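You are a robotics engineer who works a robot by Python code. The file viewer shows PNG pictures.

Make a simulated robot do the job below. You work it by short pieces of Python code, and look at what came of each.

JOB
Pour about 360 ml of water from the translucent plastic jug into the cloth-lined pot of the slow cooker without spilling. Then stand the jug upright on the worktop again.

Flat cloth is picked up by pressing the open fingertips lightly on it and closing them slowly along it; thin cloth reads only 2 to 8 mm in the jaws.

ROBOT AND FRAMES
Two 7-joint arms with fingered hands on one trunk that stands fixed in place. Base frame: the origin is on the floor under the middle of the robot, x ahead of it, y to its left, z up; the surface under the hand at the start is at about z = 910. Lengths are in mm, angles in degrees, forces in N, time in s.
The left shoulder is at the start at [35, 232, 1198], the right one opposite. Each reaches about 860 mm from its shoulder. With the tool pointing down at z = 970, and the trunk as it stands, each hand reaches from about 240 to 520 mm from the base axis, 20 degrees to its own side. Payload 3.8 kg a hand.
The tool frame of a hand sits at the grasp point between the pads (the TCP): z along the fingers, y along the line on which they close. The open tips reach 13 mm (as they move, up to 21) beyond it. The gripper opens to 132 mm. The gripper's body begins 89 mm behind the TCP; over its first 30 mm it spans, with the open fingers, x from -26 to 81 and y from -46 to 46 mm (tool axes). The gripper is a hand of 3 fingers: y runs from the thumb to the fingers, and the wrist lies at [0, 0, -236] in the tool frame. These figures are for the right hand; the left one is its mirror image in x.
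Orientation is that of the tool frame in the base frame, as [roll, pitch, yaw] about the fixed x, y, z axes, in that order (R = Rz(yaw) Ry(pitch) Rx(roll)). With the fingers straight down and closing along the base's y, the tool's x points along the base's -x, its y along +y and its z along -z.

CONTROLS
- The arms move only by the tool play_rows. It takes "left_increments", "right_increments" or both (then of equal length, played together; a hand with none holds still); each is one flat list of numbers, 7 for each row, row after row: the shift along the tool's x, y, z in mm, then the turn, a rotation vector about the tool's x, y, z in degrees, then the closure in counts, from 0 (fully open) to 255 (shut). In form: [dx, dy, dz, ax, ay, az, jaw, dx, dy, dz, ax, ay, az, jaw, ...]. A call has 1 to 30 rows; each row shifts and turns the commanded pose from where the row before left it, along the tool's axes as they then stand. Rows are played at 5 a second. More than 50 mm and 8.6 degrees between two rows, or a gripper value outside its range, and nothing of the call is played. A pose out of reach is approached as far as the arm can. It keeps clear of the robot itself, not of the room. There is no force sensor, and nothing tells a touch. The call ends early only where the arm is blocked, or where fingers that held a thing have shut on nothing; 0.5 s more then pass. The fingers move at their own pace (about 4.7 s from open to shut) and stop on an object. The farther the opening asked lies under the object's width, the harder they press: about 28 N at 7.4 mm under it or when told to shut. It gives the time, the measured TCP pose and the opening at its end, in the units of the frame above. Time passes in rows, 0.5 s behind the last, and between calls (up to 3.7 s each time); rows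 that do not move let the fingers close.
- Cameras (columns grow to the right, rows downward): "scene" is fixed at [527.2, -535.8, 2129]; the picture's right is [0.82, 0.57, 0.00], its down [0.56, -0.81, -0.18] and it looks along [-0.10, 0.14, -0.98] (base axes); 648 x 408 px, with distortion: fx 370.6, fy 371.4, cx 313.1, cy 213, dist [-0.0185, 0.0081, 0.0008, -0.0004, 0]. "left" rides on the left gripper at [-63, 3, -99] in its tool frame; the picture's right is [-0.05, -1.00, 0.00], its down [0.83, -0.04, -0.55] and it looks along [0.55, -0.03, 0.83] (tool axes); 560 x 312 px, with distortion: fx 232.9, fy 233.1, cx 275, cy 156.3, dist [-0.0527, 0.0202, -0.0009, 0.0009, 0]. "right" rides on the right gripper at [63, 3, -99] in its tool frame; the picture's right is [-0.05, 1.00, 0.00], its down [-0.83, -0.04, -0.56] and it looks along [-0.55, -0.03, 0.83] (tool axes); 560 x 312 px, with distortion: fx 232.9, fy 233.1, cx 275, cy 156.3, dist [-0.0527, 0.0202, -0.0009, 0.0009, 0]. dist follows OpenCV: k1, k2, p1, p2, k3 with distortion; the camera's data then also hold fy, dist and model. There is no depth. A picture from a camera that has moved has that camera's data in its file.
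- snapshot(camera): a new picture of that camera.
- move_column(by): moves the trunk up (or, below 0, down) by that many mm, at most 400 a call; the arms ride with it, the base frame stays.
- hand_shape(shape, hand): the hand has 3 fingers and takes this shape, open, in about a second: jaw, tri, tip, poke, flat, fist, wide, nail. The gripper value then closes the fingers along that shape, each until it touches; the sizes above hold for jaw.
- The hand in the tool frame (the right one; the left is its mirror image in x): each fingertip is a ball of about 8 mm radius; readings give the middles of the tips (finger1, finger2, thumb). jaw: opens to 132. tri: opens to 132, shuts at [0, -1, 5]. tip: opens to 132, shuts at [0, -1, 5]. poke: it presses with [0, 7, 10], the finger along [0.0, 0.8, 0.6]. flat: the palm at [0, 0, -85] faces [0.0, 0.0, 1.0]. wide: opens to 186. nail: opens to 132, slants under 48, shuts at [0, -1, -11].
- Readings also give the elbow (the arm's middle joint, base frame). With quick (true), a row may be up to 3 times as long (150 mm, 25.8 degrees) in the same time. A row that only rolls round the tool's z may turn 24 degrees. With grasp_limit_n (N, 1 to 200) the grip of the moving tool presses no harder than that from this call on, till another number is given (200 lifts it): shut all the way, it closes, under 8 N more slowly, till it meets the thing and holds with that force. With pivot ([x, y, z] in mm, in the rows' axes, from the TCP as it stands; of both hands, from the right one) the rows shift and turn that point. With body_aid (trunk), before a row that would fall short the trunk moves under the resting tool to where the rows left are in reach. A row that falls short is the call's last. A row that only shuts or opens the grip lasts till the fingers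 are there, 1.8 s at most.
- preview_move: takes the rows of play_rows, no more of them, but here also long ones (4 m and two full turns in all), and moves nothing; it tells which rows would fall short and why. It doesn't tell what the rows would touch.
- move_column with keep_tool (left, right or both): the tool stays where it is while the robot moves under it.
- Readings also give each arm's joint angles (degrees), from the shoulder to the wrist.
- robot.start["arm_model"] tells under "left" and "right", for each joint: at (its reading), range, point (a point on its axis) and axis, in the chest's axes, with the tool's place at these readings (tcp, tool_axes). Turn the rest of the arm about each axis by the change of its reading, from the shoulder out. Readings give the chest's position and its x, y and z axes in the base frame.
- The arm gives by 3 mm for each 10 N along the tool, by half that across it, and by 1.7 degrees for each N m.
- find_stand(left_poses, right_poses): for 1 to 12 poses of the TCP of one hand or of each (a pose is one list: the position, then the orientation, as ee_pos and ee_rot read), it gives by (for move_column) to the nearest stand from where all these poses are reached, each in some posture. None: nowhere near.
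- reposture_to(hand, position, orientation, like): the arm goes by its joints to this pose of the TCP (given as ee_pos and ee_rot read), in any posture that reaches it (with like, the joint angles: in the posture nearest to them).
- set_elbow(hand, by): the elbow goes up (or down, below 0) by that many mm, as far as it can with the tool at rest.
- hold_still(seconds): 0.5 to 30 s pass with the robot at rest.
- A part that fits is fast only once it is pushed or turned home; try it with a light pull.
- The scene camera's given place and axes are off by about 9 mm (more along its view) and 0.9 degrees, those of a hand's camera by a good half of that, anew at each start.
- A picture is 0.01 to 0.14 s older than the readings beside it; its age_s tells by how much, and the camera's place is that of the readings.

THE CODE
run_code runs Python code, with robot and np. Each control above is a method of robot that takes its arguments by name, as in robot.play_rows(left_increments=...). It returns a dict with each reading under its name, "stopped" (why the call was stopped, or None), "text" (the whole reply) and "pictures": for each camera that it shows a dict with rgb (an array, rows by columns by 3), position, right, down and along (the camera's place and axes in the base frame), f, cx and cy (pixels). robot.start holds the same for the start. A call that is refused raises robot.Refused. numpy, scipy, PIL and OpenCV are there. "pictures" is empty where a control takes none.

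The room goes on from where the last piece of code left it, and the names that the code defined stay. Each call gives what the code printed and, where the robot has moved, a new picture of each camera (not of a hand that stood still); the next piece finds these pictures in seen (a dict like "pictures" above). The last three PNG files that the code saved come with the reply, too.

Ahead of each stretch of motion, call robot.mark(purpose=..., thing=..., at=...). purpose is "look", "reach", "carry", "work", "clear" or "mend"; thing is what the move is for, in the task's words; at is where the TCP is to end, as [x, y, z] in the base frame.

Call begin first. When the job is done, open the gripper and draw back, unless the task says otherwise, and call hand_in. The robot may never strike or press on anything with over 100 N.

Request:
begin()

```text
The code runs in /workdir/runs/start0.
clock: 0.0
left_ee_pos: [301.3, -44.2, 1324.3]
left_ee_rot: [-180.0, 0.0, -180.0]
left_opening: 132.1
left_shape: jaw
left_fingertips: [[-12.8, 75.0, 5.1], [12.0, 73.6, 5.0], [-0.1, -75.3, 4.6]]
left_joint angles: [140.6, 32.9, -60.6, 75.1, -51.3, 115.2, -1.1]
left_elbow: [272.2, 216.6, 1418.4]
right_ee_pos: [268.5, -347.5, 1381.7]
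right_ee_rot: [-179.9, 0.0, 180.0]
right_opening: 131.8
right_shape: jaw
right_fingertips: [[12.4, 74.8, 4.8], [-12.6, 74.5, 5.7], [-0.4, -75.3, 4.4]]
right_joint angles: [165.2, 6.2, 98.5, 86.6, 32.7, 115.2, 19.0]
right_elbow: [173.0, -107.1, 1468.7]
trunk travel left (down, up): [-466.0, 15.0]
chest position: [-3.5, -0.8, 1170.4]
chest axes: [[0.9808, 0.0, -0.1949], [0.0, 1.0, 0.0], [0.1949, 0.0, 0.9808]]
at 0 s; pictures: scene, right, left
```

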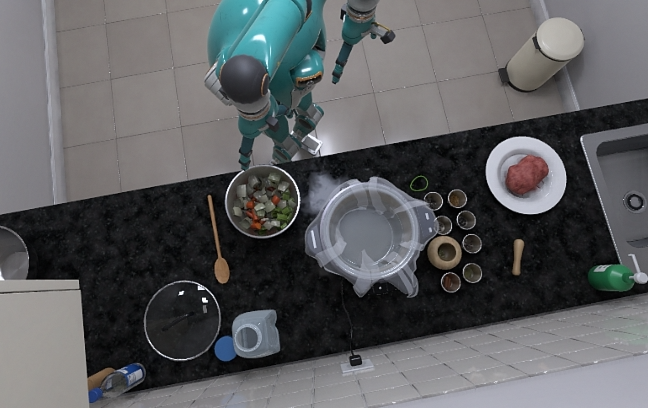

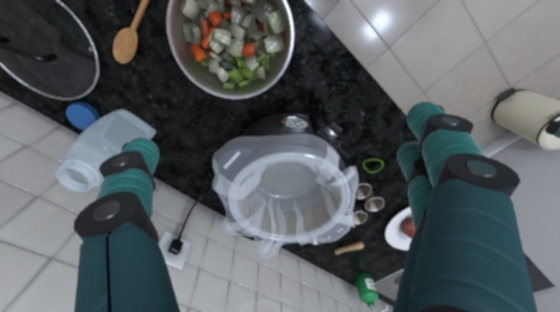

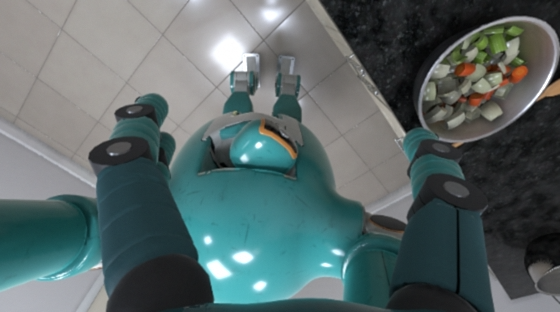

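```python
import cv2, json
from PIL import Image
S=robot.start
print([k for k in S.keys()])
print(S['text'][:1500])
print(json.dumps(S['arm_model'],default=str)[:4000])
for k,p in S['pictures'].items():
    print(k,{a:b for a,b in p.items() if a!='rgb'})
def crop(p,x0,y0,x1,y1,s,name,gamma=1.0):
    im=p['rgb'][y0:y1,x0:x1]
    im=cv2.resize(im,None,fx=s,fy=s,interpolation=cv2.INTER_CUBIC)
    if gamma!=1: im=(255*(im/255.)**gamma).astype(np.uint8)
    Image.fromarray(im).save(name)
P0=S['pictures']
crop(P0['scene'],0,0,648,408,2.5,'a.png')
crop(P0['scene'],190,280,310,390,9,'b.png')
crop(P0['right'],40,80,180,210,8,'c.png')
```

```text
['stopped', 'text', 'clock', 'left_ee_pos', 'left_ee_rot', 'left_opening', 'left_shape', 'left_fingertips', 'left_joint angles', 'left_elbow', 'right_ee_pos', 'right_ee_rot', 'right_opening', 'right_shape', 'right_fingertips', 'right_joint angles', 'right_elbow', 'trunk travel left (down, up)', 'chest position', 'chest axes', 'pictures', 'arm_model']
clock: 0.0
left_ee_pos: [301.3, -44.2, 1324.3]
left_ee_rot: [-180.0, 0.0, -180.0]
left_opening: 132.1
left_shape: jaw
left_fingertips: [[-12.8, 75.0, 5.1], [12.0, 73.6, 5.0], [-0.1, -75.3, 4.6]]
left_joint angles: [140.6, 32.9, -60.6, 75.1, -51.3, 115.2, -1.1]
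left_elbow: [272.2, 216.6, 1418.4]
right_ee_pos: [268.5, -347.5, 1381.7]
right_ee_rot: [-179.9, 0.0, 180.0]
right_opening: 131.8
right_shape: jaw
right_fingertips: [[12.4, 74.8, 4.8], [-12.6, 74.5, 5.7], [-0.4, -75.3, 4.4]]
right_joint angles: [165.2, 6.2, 98.5, 86.6, 32.7, 115.2, 19.0]
right_elbow: [173.0, -107.1, 1468.7]
trunk travel left (down, up): [-466.0, 15.0]
chest position: [-3.5, -0.8, 1170.4]
chest axes: [[0.9808, 0.0, -0.1949], [0.0, 1.0, 0.0], [0.1949, 0.0, 0.9808]]
{"left": {"at": [140.64, 32.89, -60.56, 75.07, -51.27, 115.16, -1.12], "range": [[-66.0, 170.0], [-23.0, 147.0], [-147.0, 147.0], [2.0, 144.0], [-164.0, 164.0], [-115.0, 115.0], [-172.0, 172.0]], "point": [[20.0, 173.9, 0.0], [32.9, 232.2, 34.6], [92.0, 235.9, 111.1], [222.9, 216.7, 296.2], [235.9, 138.8, 357.2], [222.7, -44.3, 442.3], [233.4, -44.3, 388.3]], "axis": [[0.0, -0.9553, -0.2955], [-0.7732, -0.1874, 0.6058], [-0.6105, -0.0386, -0.7911], [0.7577, -0.3193, -0.5692], [0.0655, 0.905, -0.4205], [0.9806, 0.0197, 0.1952], [-0.1952, 0.0, 0.9808]], "slides": [false, false, false, false, false, false, false], "tcp": [268.8, -44.3, 210.5], "tool_axes": [[-0.9808, -0.0002, -0.1952], [-0.0002, 1.0, 0.0], [0.1952, 0.0, -0.9808]]}, "right": {"at": [165.2, 6.23, 98.53, 86.56, 32.75, 115.16, 19.0], "range": [[-66.0, 170.0], [-23.0, 147.0], [-147.0, 147.0], [2.0, 144.0], [-164.0, 164.0], [-115.0, 115.0], [-172.0, 172.0]], "point": [[20.0, -173.9, 0.0], [25.2, -231.1, 38.3], [49.5, -186.4, 120.6], [111.8, -108.2, 325.1], [138.4, -174.5, 394.7], [180.2, -347.7, 490.7], [190.9, -347.7, 436.8]], "axis": [[0.0, -0.9553, 0.2955], [0.9668, -0.0755, -0.2441], [0.2509, 0.4622, 0.8506], [0.9489, 0.0564, -0.3105], [0.2061, -0.8557, 0.4747], [0.9273, 0.3257, 0.1844], [0.1951, -0.0002, -0.9808]], "slides": [false,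 false, false, false, false, false, false], "tcp": [226.3, -347.7, 258.9], "tool_axes": [[-0.9808, -0.0002, -0.1951], [-0.0001, 1.0, -0.0003], [0.1951, -0.0002, -0.9808]]}}
scene {'position': array([ 527.2, -535.8, 2129. ]), 'right': array([0.8225, 0.5688, 0.    ]), 'down': array([ 0.5599, -0.8097, -0.1757]), 'along': array([-0.0999,  0.1445, -0.9844]), 'f': 370.6, 'cx': 313.1, 'cy': 213.0, 'fy': 371.4, 'dist': array([-0.0185,  0.0081,  0.0008, -0.0004,  0.    ]), 'model': 'radial', 'age_s': 0.08}
right {'position': array([ 205.5, -345.1, 1480.3]), 'right': array([5.130e-02, 9.987e-01, 2.000e-04]), 'down': array([ 0.8302, -0.0427,  0.5558]), 'along': array([ 0.5552, -0.0283, -0.8312]), 'f': 232.9, 'cx': 275.0, 'cy': 156.3, 'fy': 233.1, 'dist': array([-0.0527,  0.0202, -0.0009,  0.0009,  0.    ]), 'model': 'radial', 'age_s': 0.049}
left {'position': array([ 362.1,  -42.1, 1423.2]), 'right': array([ 5.190e-02, -9.986e-01, -1.000e-04]), 'down': array([-0.8308, -0.0432,  0.5549]), 'along': array([-0.5543, -0.0287, -0.8319]), 'f': 232.9, 'cx': 275.0, 'cy': 156.3, 'fy': 233.1, 'dist': array([-0.0527,  0.0202, -0.0009,  0.0009,  0.    ]), 'model': 'radial', 'age_s': 0.045}
at 0 s; pictures: a.png, b.png, c.png
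```

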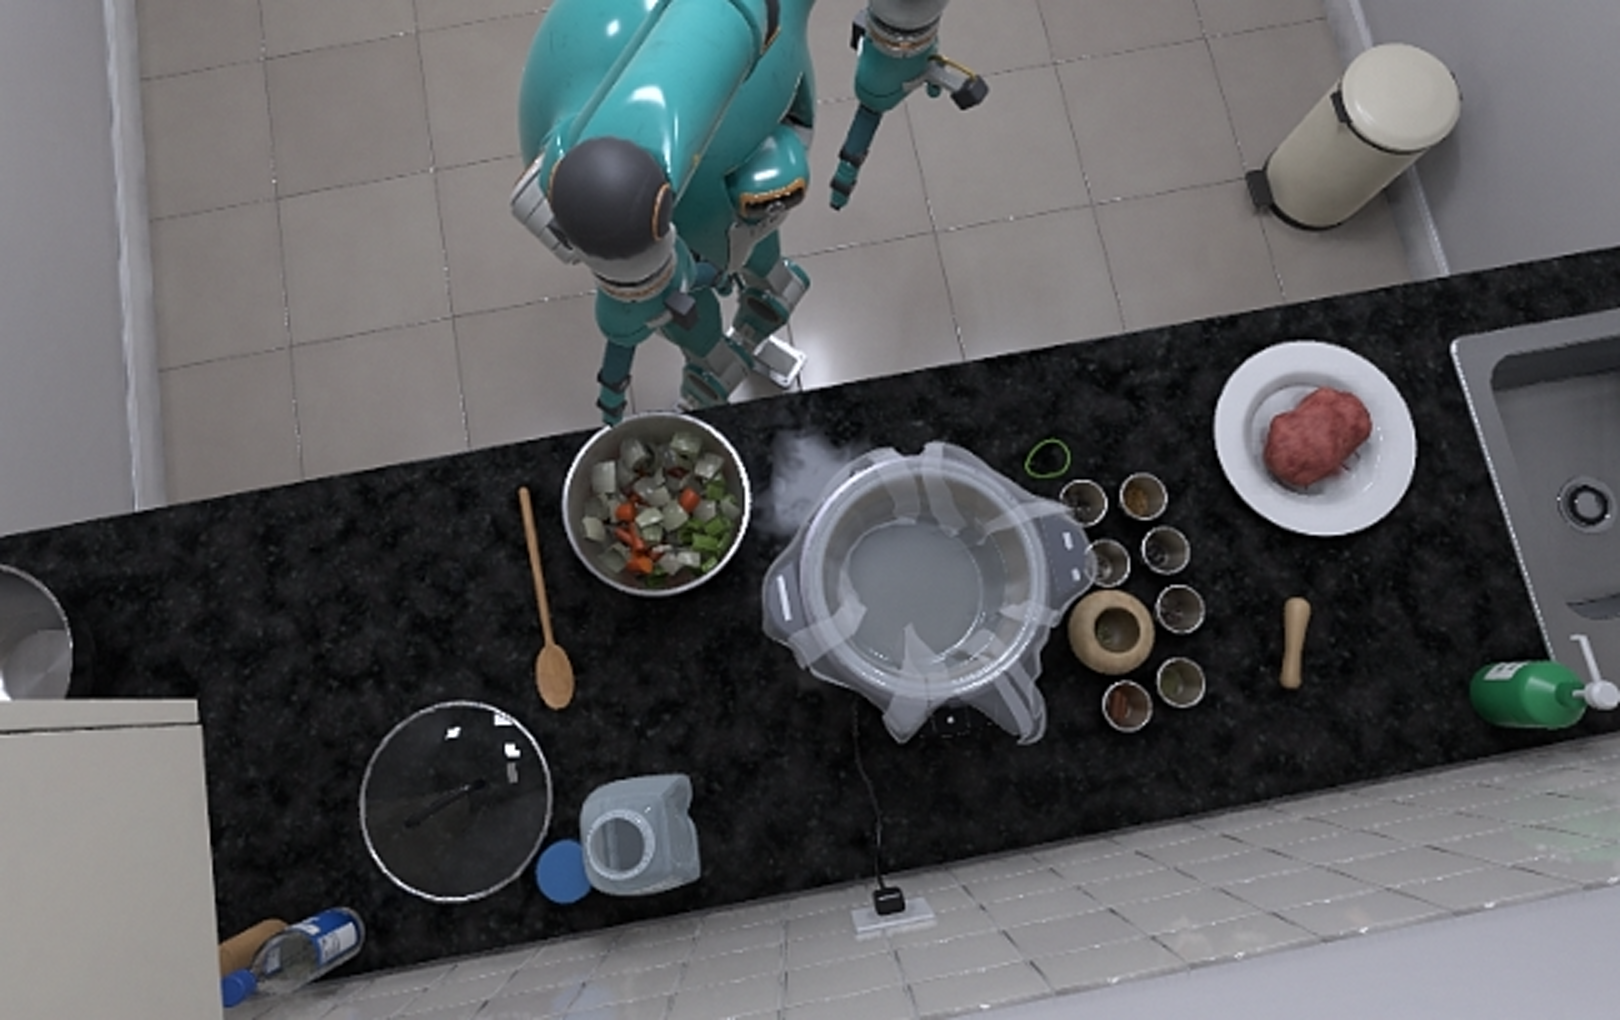

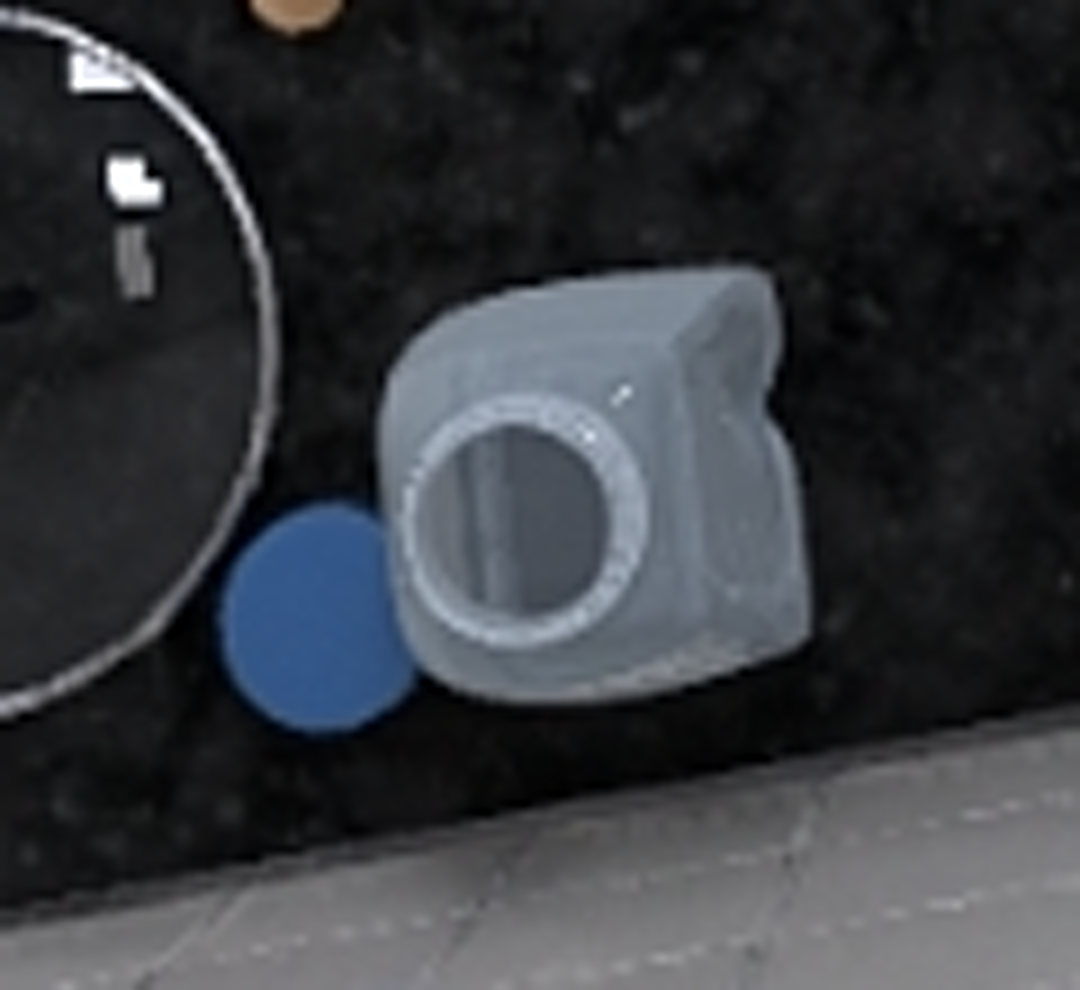

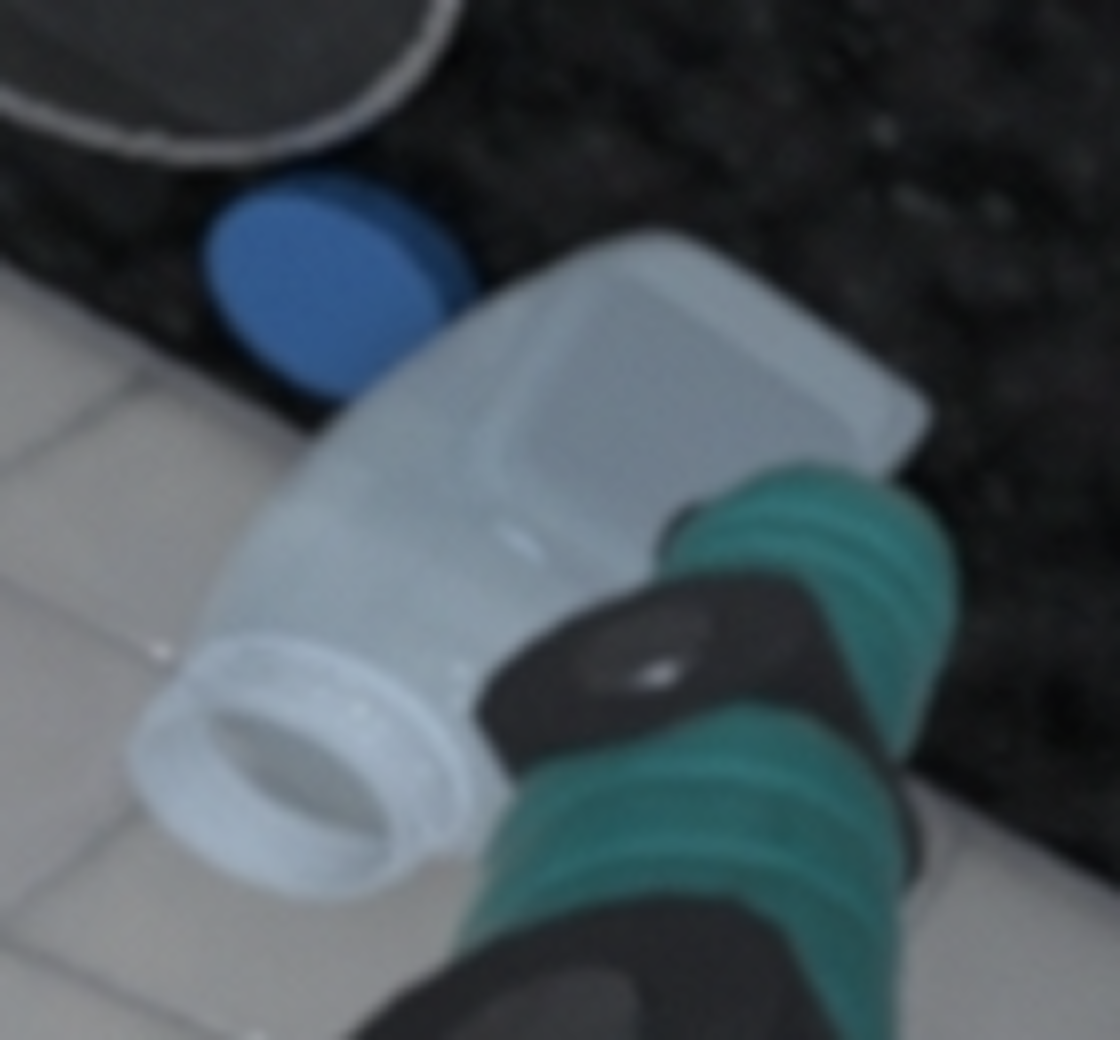

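```python
from scipy.spatial.transform import Rotation as Rot
from scipy.optimize import least_squares
np.set_printoptions(precision=1,suppress=True,linewidth=150)
def avg(cam,n=8):
    ps=[robot.snapshot(camera=cam)['pictures'][cam] for i in range(n)]
    p=dict(ps[-1]); p['f32']=np.mean([q['rgb'].astype(np.float32) for q in ps],0); p['rgb']=p['f32'].round().astype(np.uint8)
    return p
def K(p): return np.array([[p['f'],0,p['cx']],[0,p['fy'],p['cy']],[0,0,1.]])
def Rc(p): return np.array([p['right'],p['down'],p['along']],float)
def ray(p,uv):
    n=cv2.undistortPoints(np.array(uv,float).reshape(-1,1,2),K(p),np.array(p['dist'],float)).reshape(-1,2)
    d=np.c_[n,np.ones(len(n))]@Rc(p); d/=np.linalg.norm(d,axis=1,keepdims=True)
    return d if np.ndim(uv)>1 else d[0]
def onz(p,uv,z):
    d=ray(p,uv); o=np.array(p['position'],float)
    return o+d*((z-o[2])/d[...,2:3])
def proj(p,X):
    X=np.array(X,float); c=(X.reshape(-1,3)-p['position'])@Rc(p).T
    uv=cv2.projectPoints(c,np.zeros(3),np.zeros(3),K(p),np.array(p['dist'],float))[0].reshape(-1,2)
    return uv if X.ndim>1 else uv[0]
def tri(*a):
    A=np.zeros((3,3));b=np.zeros(3);L=[]
    for p,uv in a:
        d=ray(p,uv);M=np.eye(3)-np.outer(d,d);A+=M;b+=M@p['position'];L.append((M,p['position']))
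    X=np.linalg.solve(A,b); return X,[round(float(np.linalg.norm(M@(X-o))),1) for M,o in L]
def view(p,x0,y0,x1,y1,s,name,lo=0,hi=255,lines=(),grid=10,pts=()):
    src=p.get('f32',p['rgb'].astype(np.float32))
    im=cv2.resize(src[y0:y1,x0:x1],None,fx=s,fy=s,interpolation=cv2.INTER_CUBIC)
    im=np.ascontiguousarray(np.clip((im-lo)/(hi-lo)*255,0,255).astype(np.uint8))
    T=lambda uv:((np.array(uv)-[x0,y0]+.5)*s-.5)
    if grid:
        for x in range((x0//grid+1)*grid,x1,grid):
            u=int(T([x,0])[0]); cv2.line(im,(u,0),(u,8),(255,255,0),1); cv2.putText(im,str(x),(u-12,20),0,.4,(255,255,0),1)
            for y in range((y0//grid+1)*grid,y1,grid):
                cv2.circle(im,tuple(int(a) for a in T([x,y])),1,(255,255,0),-1)
        for y in range((y0//grid+1)*grid,y1,grid):
            v=int(T([0,y])[1]); cv2.line(im,(0,v),(8,v),(255,255,0),1); cv2.putText(im,str(y),(10,v+4),0,.4,(255,255,0),1)
    for L,col in lines:
        cv2.polylines(im,[(T(proj(p,L))*16).astype(np.int32)],False,col,1,cv2.LINE_AA,4)
    for uv in pts: cv2.circle(im,tuple(int(a) for a in T(uv)),2,(255,0,0),-1)
    if name: Image.fromarray(im).save(name)
    return im
sc0=avg('scene',6); r0=avg('right',6)
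print(robot.snapshot(camera='scene')['text'])
view(sc0,205,295,295,375,12,'a.png',40,190)
view(r0,45,90,170,200,9,'b.png',70,200)
view(r0,195,100,385,270,6,'c.png')
print('neck',tri((sc0,(248,337.5)),(r0,(72.5,178.5))))
print('cap',tri((sc0,(226,348)),(r0,(80,117))))
print('pot',tri((sc0,(369.5,231)),(r0,(287,198))))
print('band',tri((sc0,(419,183)),(r0,(373,165))))
print('spoon',tri((sc0,(221.5,270)),(r0,(125,45))))
print('plug',tri((sc0,(355,360)),(r0,(176,246))))
```

```text
taken
neck (array([ 470.4, -754.8, 1135.6]), [3.7, 3.7])
cap (array([ 422.8, -861.1,  936.4]), [2.9, 2.9])
pot (array([ 581.9, -336. , 1091. ]), [0.8, 0.8])
band (array([641.6, -63.1, 899.6]), [0.1, 0.1])
spoon (array([ 265.5, -681.2,  922.7]), [2.8, 2.8])
plug (array([ 738.7, -643.8, 1098.5]), [1.9, 1.9])
at 0 s; pictures: a.png, b.png, c.png
```

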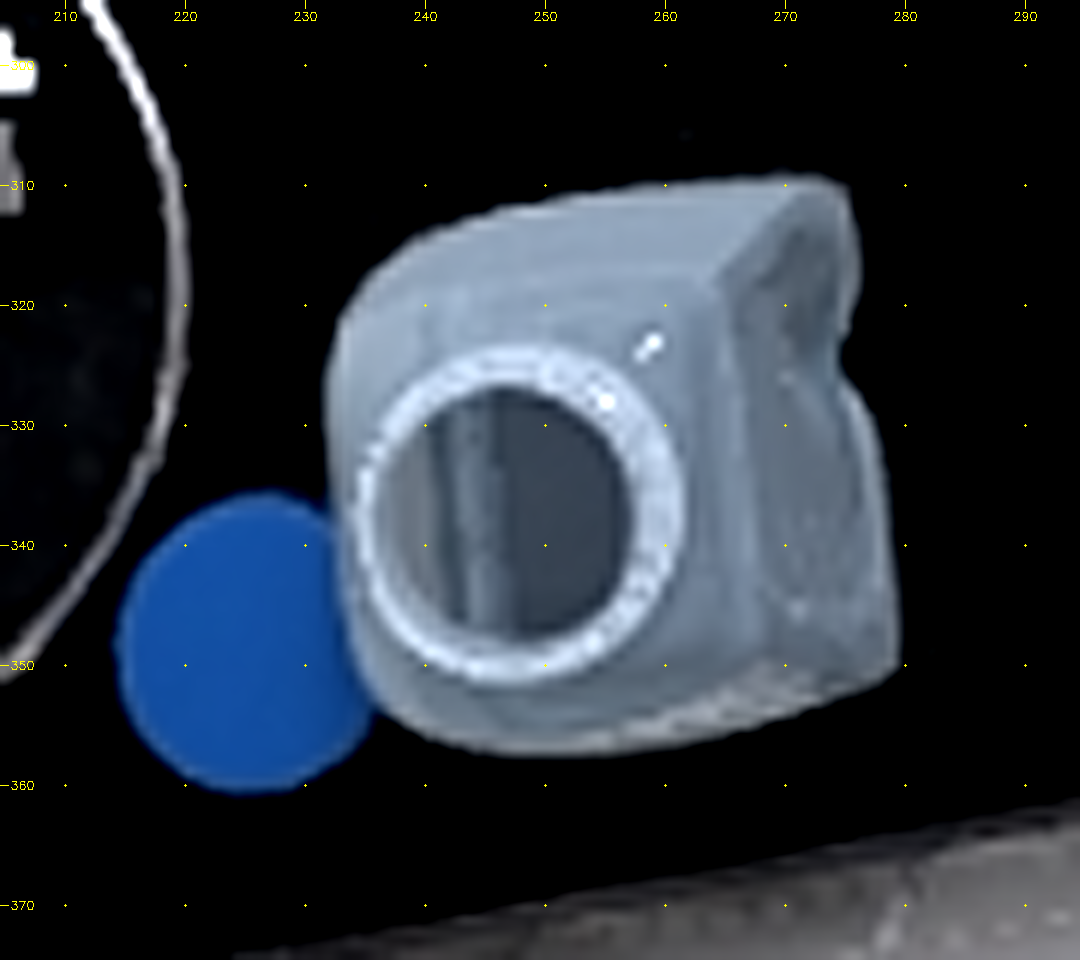

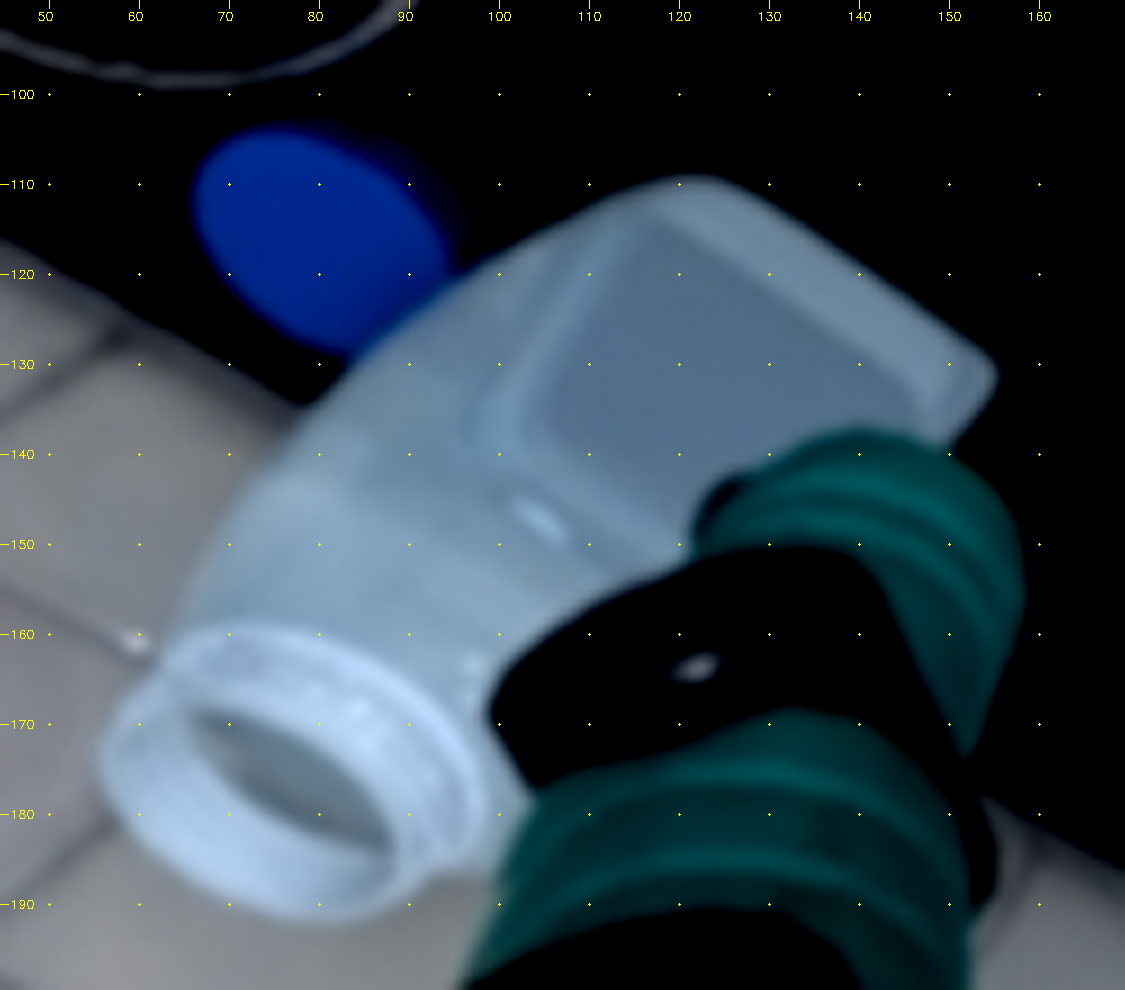

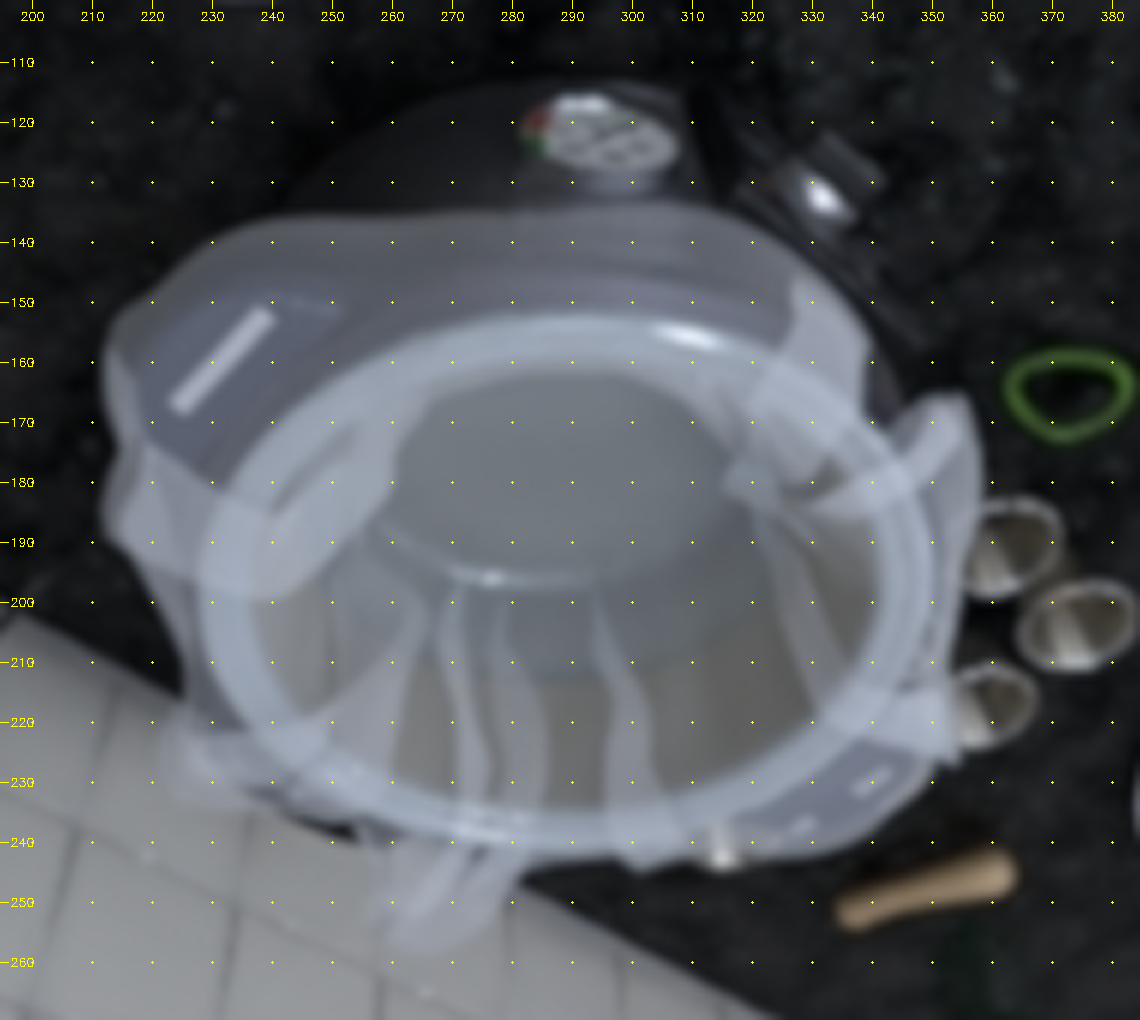

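```python
for n,uv in dict(e0=(0,214),e1=(647,99),w0=(225,373),w1=(620,293),j1=(275,310),j2=(279.5,350),notch=(274.5,324),lid=(183,320),lidr=(221,320),bowl=(262,202),cab=(79,280)).items():
    print(n,onz(sc0,uv,910))
for n,uv in dict(j0=(123,109),j1=(155.5,130.5),w0=(45,116),w1=(322,268)).items():
    print(n,onz(r0,uv,910))
view(sc0,295,165,450,310,7,'a.png',0,220)
view(r0,0,0,560,312,3,'b.png',0,230,grid=50)
view(sc0,225,300,290,365,16,'c.png',70,160,grid=0)
```

```text
e0 [-462.2 -958.8  910. ]
e1 [1151.   664.1  910. ]
w0 [ 465.  -927.7  910. ]
w1 [1373.1   -5.7  910. ]
j1 [ 482.  -684.4  910. ]
j2 [ 564.7 -775.4  910. ]
notch [ 505.9 -720.4  910. ]
lid [ 259.  -876.7  910. ]
lidr [ 358.7 -807.5  910. ]
bowl [ 241.  -423.7  910. ]
cab [ -97.7 -971.7  910. ]
j0 [ 415.9 -758.6  910. ]
j1 [ 483.5 -692.   910. ]
w0 [ 423.  -984.8  910. ]
w1 [1190.7 -187.5  910. ]
at 0 s; pictures: a.png, b.png, c.png
```

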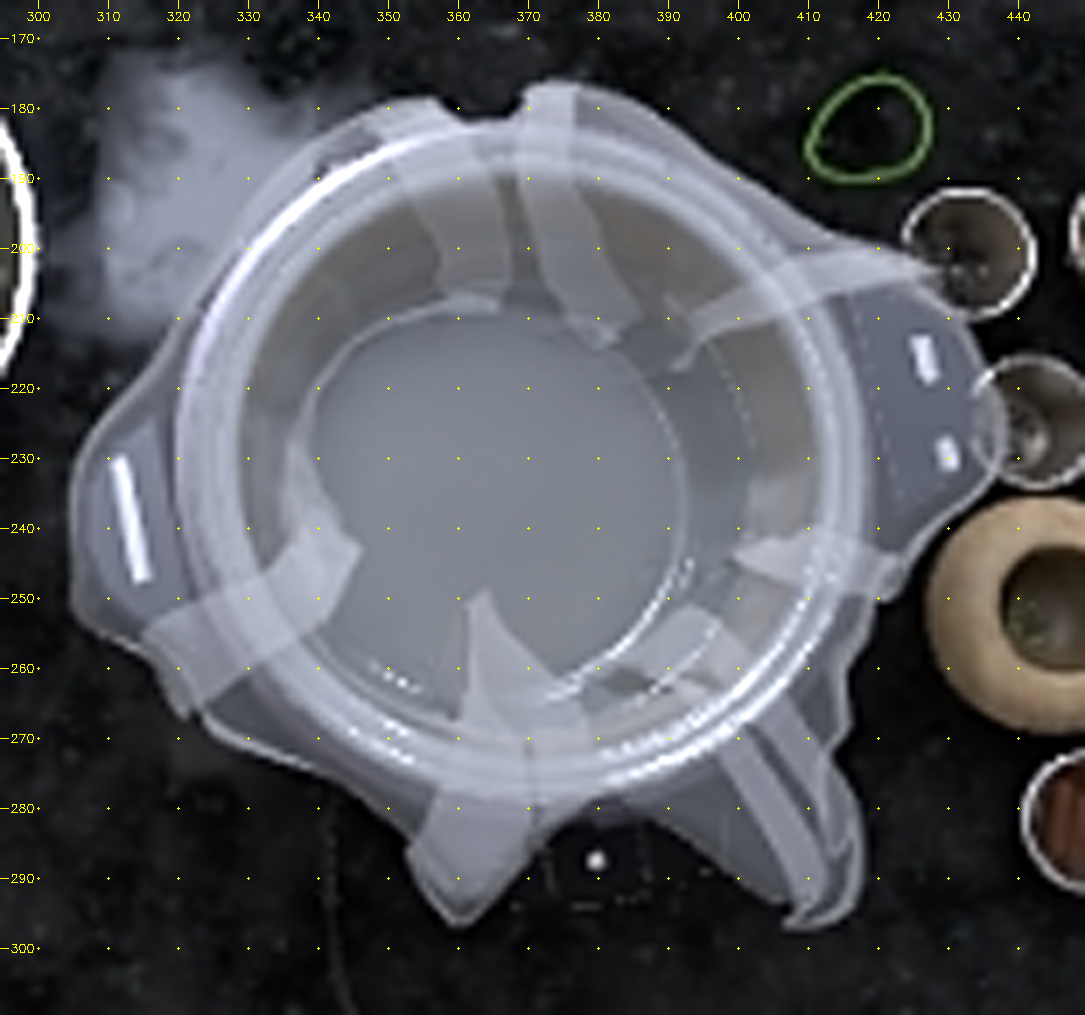

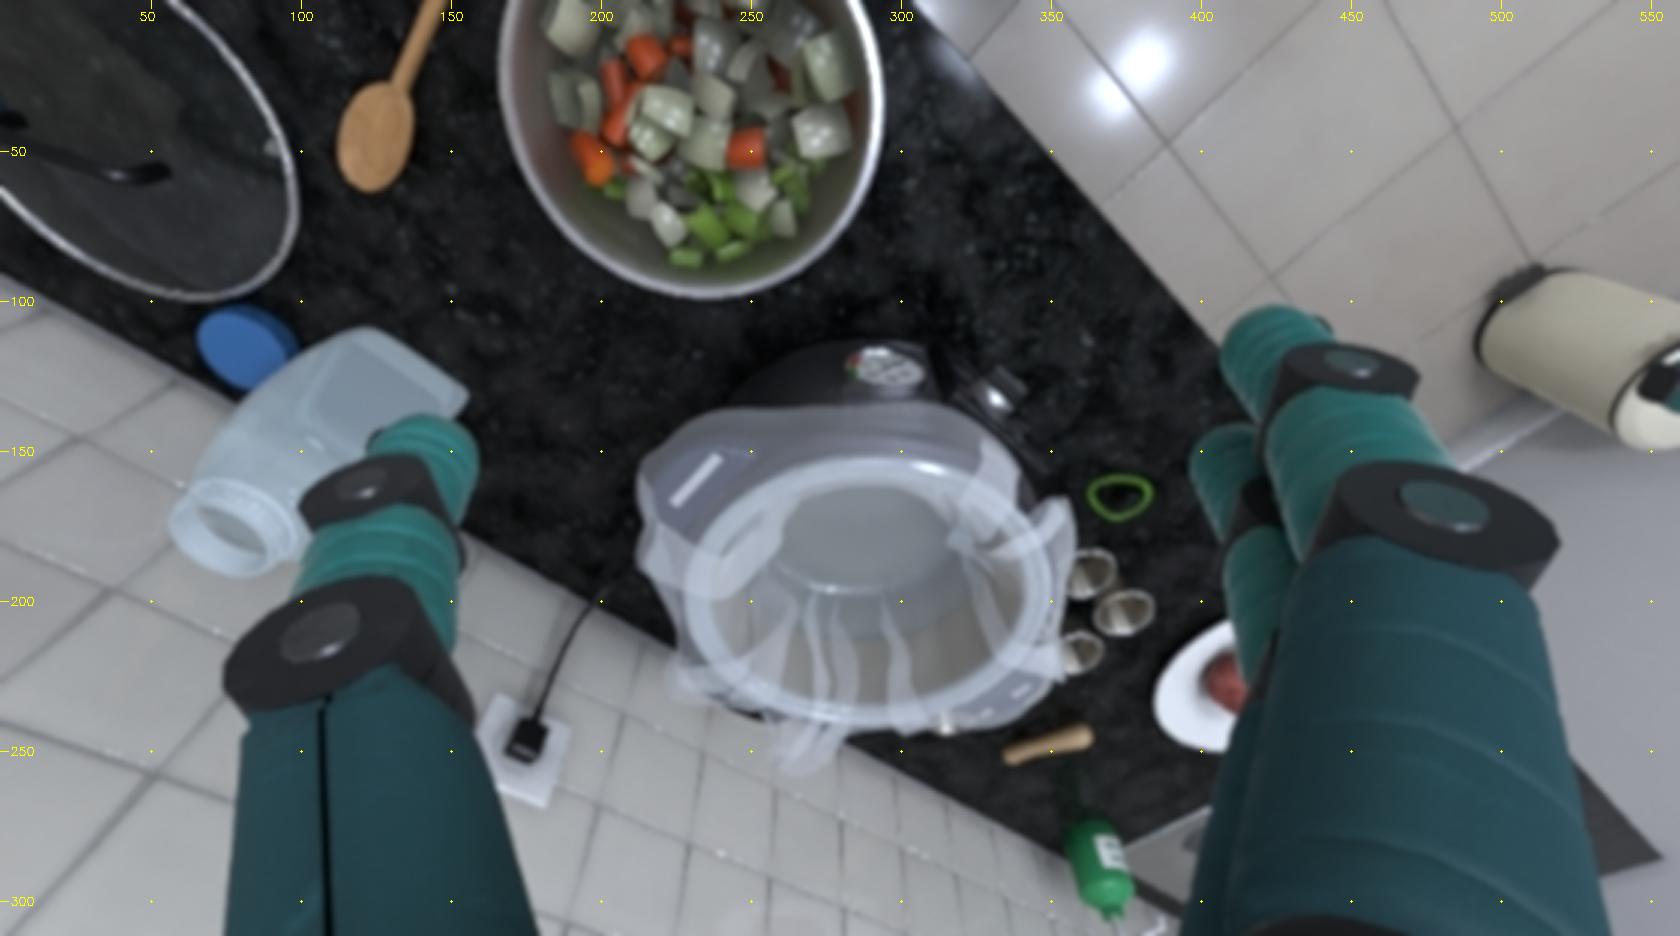

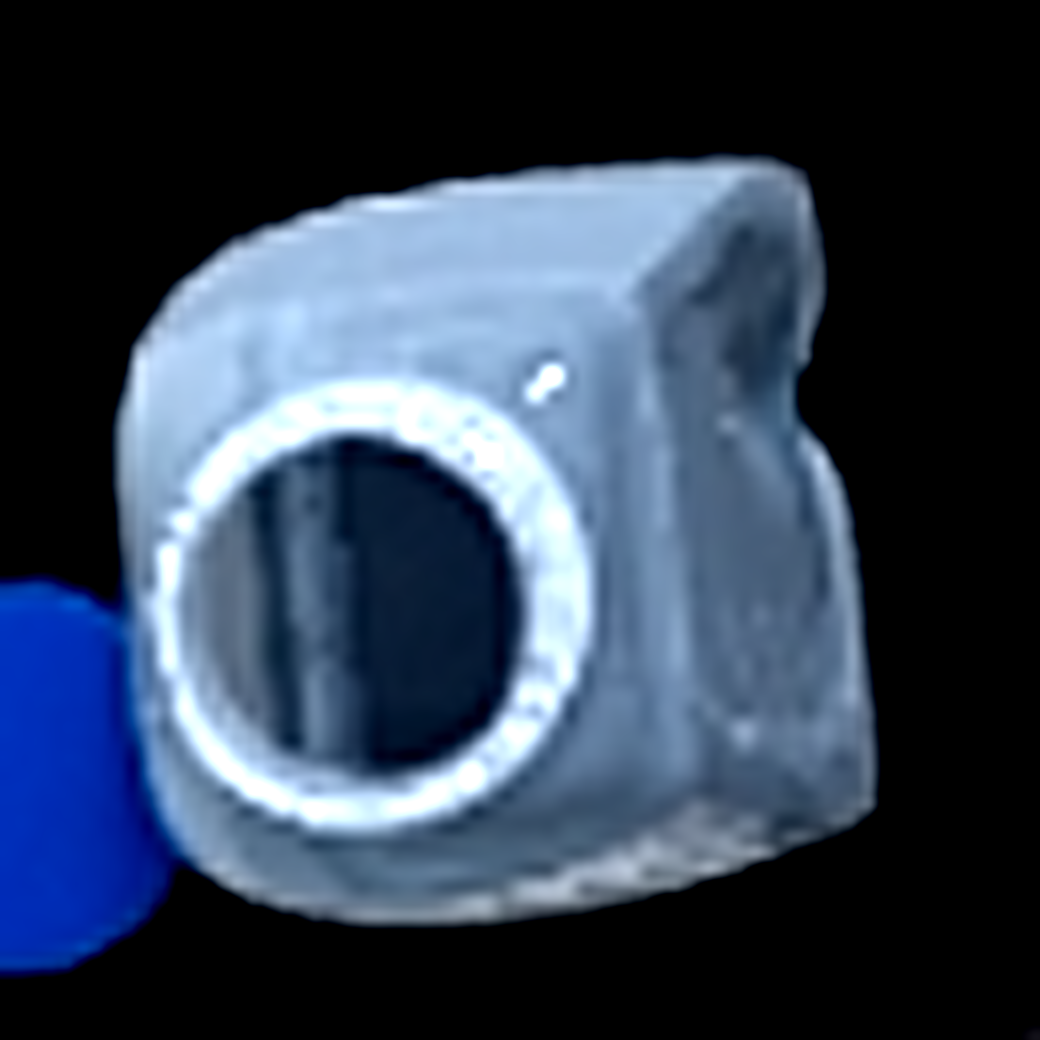

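```python
U=np.array([1,1,0])/2**.5; V=np.array([1,-1,0])/2**.5; Z=np.array([0,0,1.])
def W(u,v,z): return u*U+v*V+z*Z
def C(X): X=np.array(X,float); return np.stack([X@U,X@V,X@Z],-1)
AM=S['arm_model']['right']; q0=np.array(AM['at']); RNG=np.array(AM['range'])
def fk(q,st=S):
    Rm=np.eye(3);t=np.zeros(3);pts=[]
    for i in range(7):
        p=np.array(AM['point'][i]);a=np.array(AM['axis'][i]);a=a/np.linalg.norm(a)
        pts.append(Rm@p+t)
        Ri=Rot.from_rotvec(a*np.radians(q[i]-q0[i])).as_matrix()
        t=t+Rm@(p-Ri@p);Rm=Rm@Ri
    Ch=np.array(st['chest axes']).T;c=np.array(st['chest position'])
    return Ch@(Rm@np.array(AM['tcp'])+t)+c, Ch@Rm@np.array(AM['tool_axes']).T, np.array(pts)@Ch.T+c
print(fk(q0))
def ik(p,R,qi,ez=None,st=S):
    def f(q):
        a,b,c=fk(q,st)
        r=[*(a-p),*(300*Rot.from_matrix(b@R.T).as_rotvec())]
        r+= [0.3*(c[3,2]-ez)] if ez is not None else []
        return np.r_[r,0.003*(q-qi)]
    s=least_squares(f,np.clip(qi,RNG[:,0]+1,RNG[:,1]-1),bounds=(RNG[:,0],RNG[:,1]))
    return s.x,np.linalg.norm(s.fun[:6])
def handR(yaw,pitch):
    h=np.array([np.cos(np.radians(yaw)),np.sin(np.radians(yaw)),0]);c,s=np.cos(np.radians(pitch)),np.sin(np.radians(pitch))
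    z=c*h-s*Z;x=s*h+c*Z
    return np.c_[x,np.cross(z,x),z]
def rpy(R): return Rot.from_matrix(R).as_euler('xyz',degrees=True)
def Rof(e): return Rot.from_euler('xyz',e,degrees=True).as_matrix()
def circ(c,r,n=60):
    t=np.linspace(0,2*np.pi,n);return np.array(c)+r*np.c_[np.cos(t),np.sin(t),0*t]
def fitcirc(obs,x0):
    def f(x):
        return np.concatenate([np.linalg.norm(onz(p,uv,x[2])[:,:2]-x[:2],axis=1)-x[3] for p,uv in obs])
    s=least_squares(f,x0);return s.x,s.fun
print('pot outer',fitcirc([(sc0,[(320,230),(418,230),(368,181.5),(370,278.5)]),(r0,[(228,198),(351,198),(288,152.5),(290,241.5)])],[580,-336,1090,130]))
print('pot inner',fitcirc([(sc0,[(329,230),(411,230),(370,189),(370,271)]),(r0,[(236,200),(340.5,198),(288,162),(290,235)])],[580,-336,1090,130]))
l0=avg('left',2)
print('bowl',fitcirc([(sc0,[(224.5,202),(300,202),(262,164),(262,239)]),(r0,[(166,22),(294,30),(235,99)])],[263,-433,1020,113]))
for nm,uv in dict(a=(275,310),b=(279.5,350),n=(274.5,324),c=(276.3,316),d=(277.5,330)).items(): print(nm,C(onz(sc0,uv,910)))
print(C(onz(sc0,(246.5,338.5),1135)),C(onz(r0,(73,179),1135)))
for pitch in (10,20):
  for ez in (1050,1120,1200,1300):
    q,e=ik(W(-199,865,1010),handR(-48,pitch),np.array([40,60,0,70,0,0,0.]),ez)
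    print(pitch,ez,q,round(e,1),C(fk(q)[2][[3,5]]).ravel())
```

```text
(array([ 268.9, -348.5, 1380.2]), array([[-1., -0.,  0.],
       [-0.,  1., -0.],
       [-0., -0., -1.]]), array([[  16.1, -174.7, 1166.5],
       [  28.7, -231.9, 1203.1],
       [  68.6, -187.2, 1279. ],
       [ 169.5, -109. , 1467.5],
       [ 209.2, -175.3, 1530.5],
       [ 268.9, -348.5, 1616.6],
       [ 268.9, -348.5, 1561.6]]))
pot outer (array([ 577.1, -334. , 1113.5,  134.7]), array([ 2.1, -0.3, -0.8,  1. , -1.9,  1. , -0.9, -0.2]))
pot inner (array([ 579.5, -334.4, 1109.1,  113.9]), array([-0.3,  0.4,  1.2,  0. ,  2.2,  0.8, -2.3, -2. ]))
bowl (array([ 258.9, -429.8,  998.7,  118.6]), array([-2.7,  1.1,  1.2,  0.2,  2.7, -0.6, -1.8]))
a [-143.1  824.8  910. ]
b [-149.   947.6  910. ]
n [-151.7  867.1  910. ]
c [-142.1  843.9  910. ]
d [-145.3  886.9  910. ]
[-201.6  868.4 1135. ] [-204.   868.4 1135. ]
10 1050 [ 77.8  15.7 108.   96.7   8.5 -51.9  11.1] 0.0 [  37.1  434.2 1050.  -186.8  632.6 1051. ]
10 1120 [ 90.1  21.8 121.7  96.4   7.9 -54.1  -8. ] 0.0 [  44.2  455.5 1120.  -186.8  632.6 1051. ]
10 1200 [102.6  32.4 136.1  95.8   5.9 -56.3 -29.9] 0.0 [  20.8  477.  1200.  -186.7  632.6 1051. ]
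10 1300 [113.   44.4 147.   96.    2.  -57.1 -48.8] 5.2 [ -26.5  488.8 1265.3 -187.3  631.7 1057.5]
20 1050 [ 76.6  17.3 100.3  96.4  -8.8 -56.9  27.4] 0.0 [  28.6  440.3 1050.  -187.3  643.2 1090.8]
20 1120 [ 89.5  21.5 113.8  96.2 -10.4 -54.3   9.1] 0.0 [  43.9  455.7 1120.  -187.3  643.2 1090.8]
20 1200 [102.6  29.8 127.8  95.7 -11.1 -51.  -12.3] 0.0 [  31.4  470.8 1200.  -187.3  643.2 1090.8]
20 1300 [119.6  48.2 146.4  94.9  -9.6 -45.9 -47.6] 0.0 [ -44.6  484.  1300.  -187.3  643.2 1090.8]
at 0 s; pictures: none, as the robot has not moved
```

```python
rng=np.random.default_rng(0)
def allik(p,R,ez,n=25,st=S):
    out=[]
    for i in range(n):
        q,e=ik(p,R,rng.uniform(RNG[:,0],RNG[:,1]),ez,st)
        if e<1 and abs(fk(q,st)[2][3,2]-ez)<3 and not any(np.abs(q-o).max()<3 for o in out): out.append(q)
    return out
for pitch in (15,):
  for ez in (1050,1120,1200,1300):
    for q in allik(W(-199,865,1010),handR(-48,pitch),ez,15):
        print(pitch,ez,q,C(fk(q)[2][[3,5]]).ravel())
```

```text
15 1050 [  0.1  67.9  16.8  94.7   4.  -50.4 158.6] [-370.3  401.6 1050.  -187.   637.  1071.2]
15 1120 [ 89.8  21.4 117.7  96.6  -1.2 -53.7   0.6] [  45.1  454.8 1120.  -187.   637.  1071.2]
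15 1200 [102.7  30.8 131.8  96.1  -2.1 -53.1 -21.4] [  27.5  473.1 1200.  -187.   637.  1071.2]
15 1200 [  -2.3   98.3  -12.4   94.5    3.7  -48.1 -157.9] [-364.3  433.5 1200.  -187.   637.  1071.2]
at 0 s; pictures: none, as the robot has not moved
```

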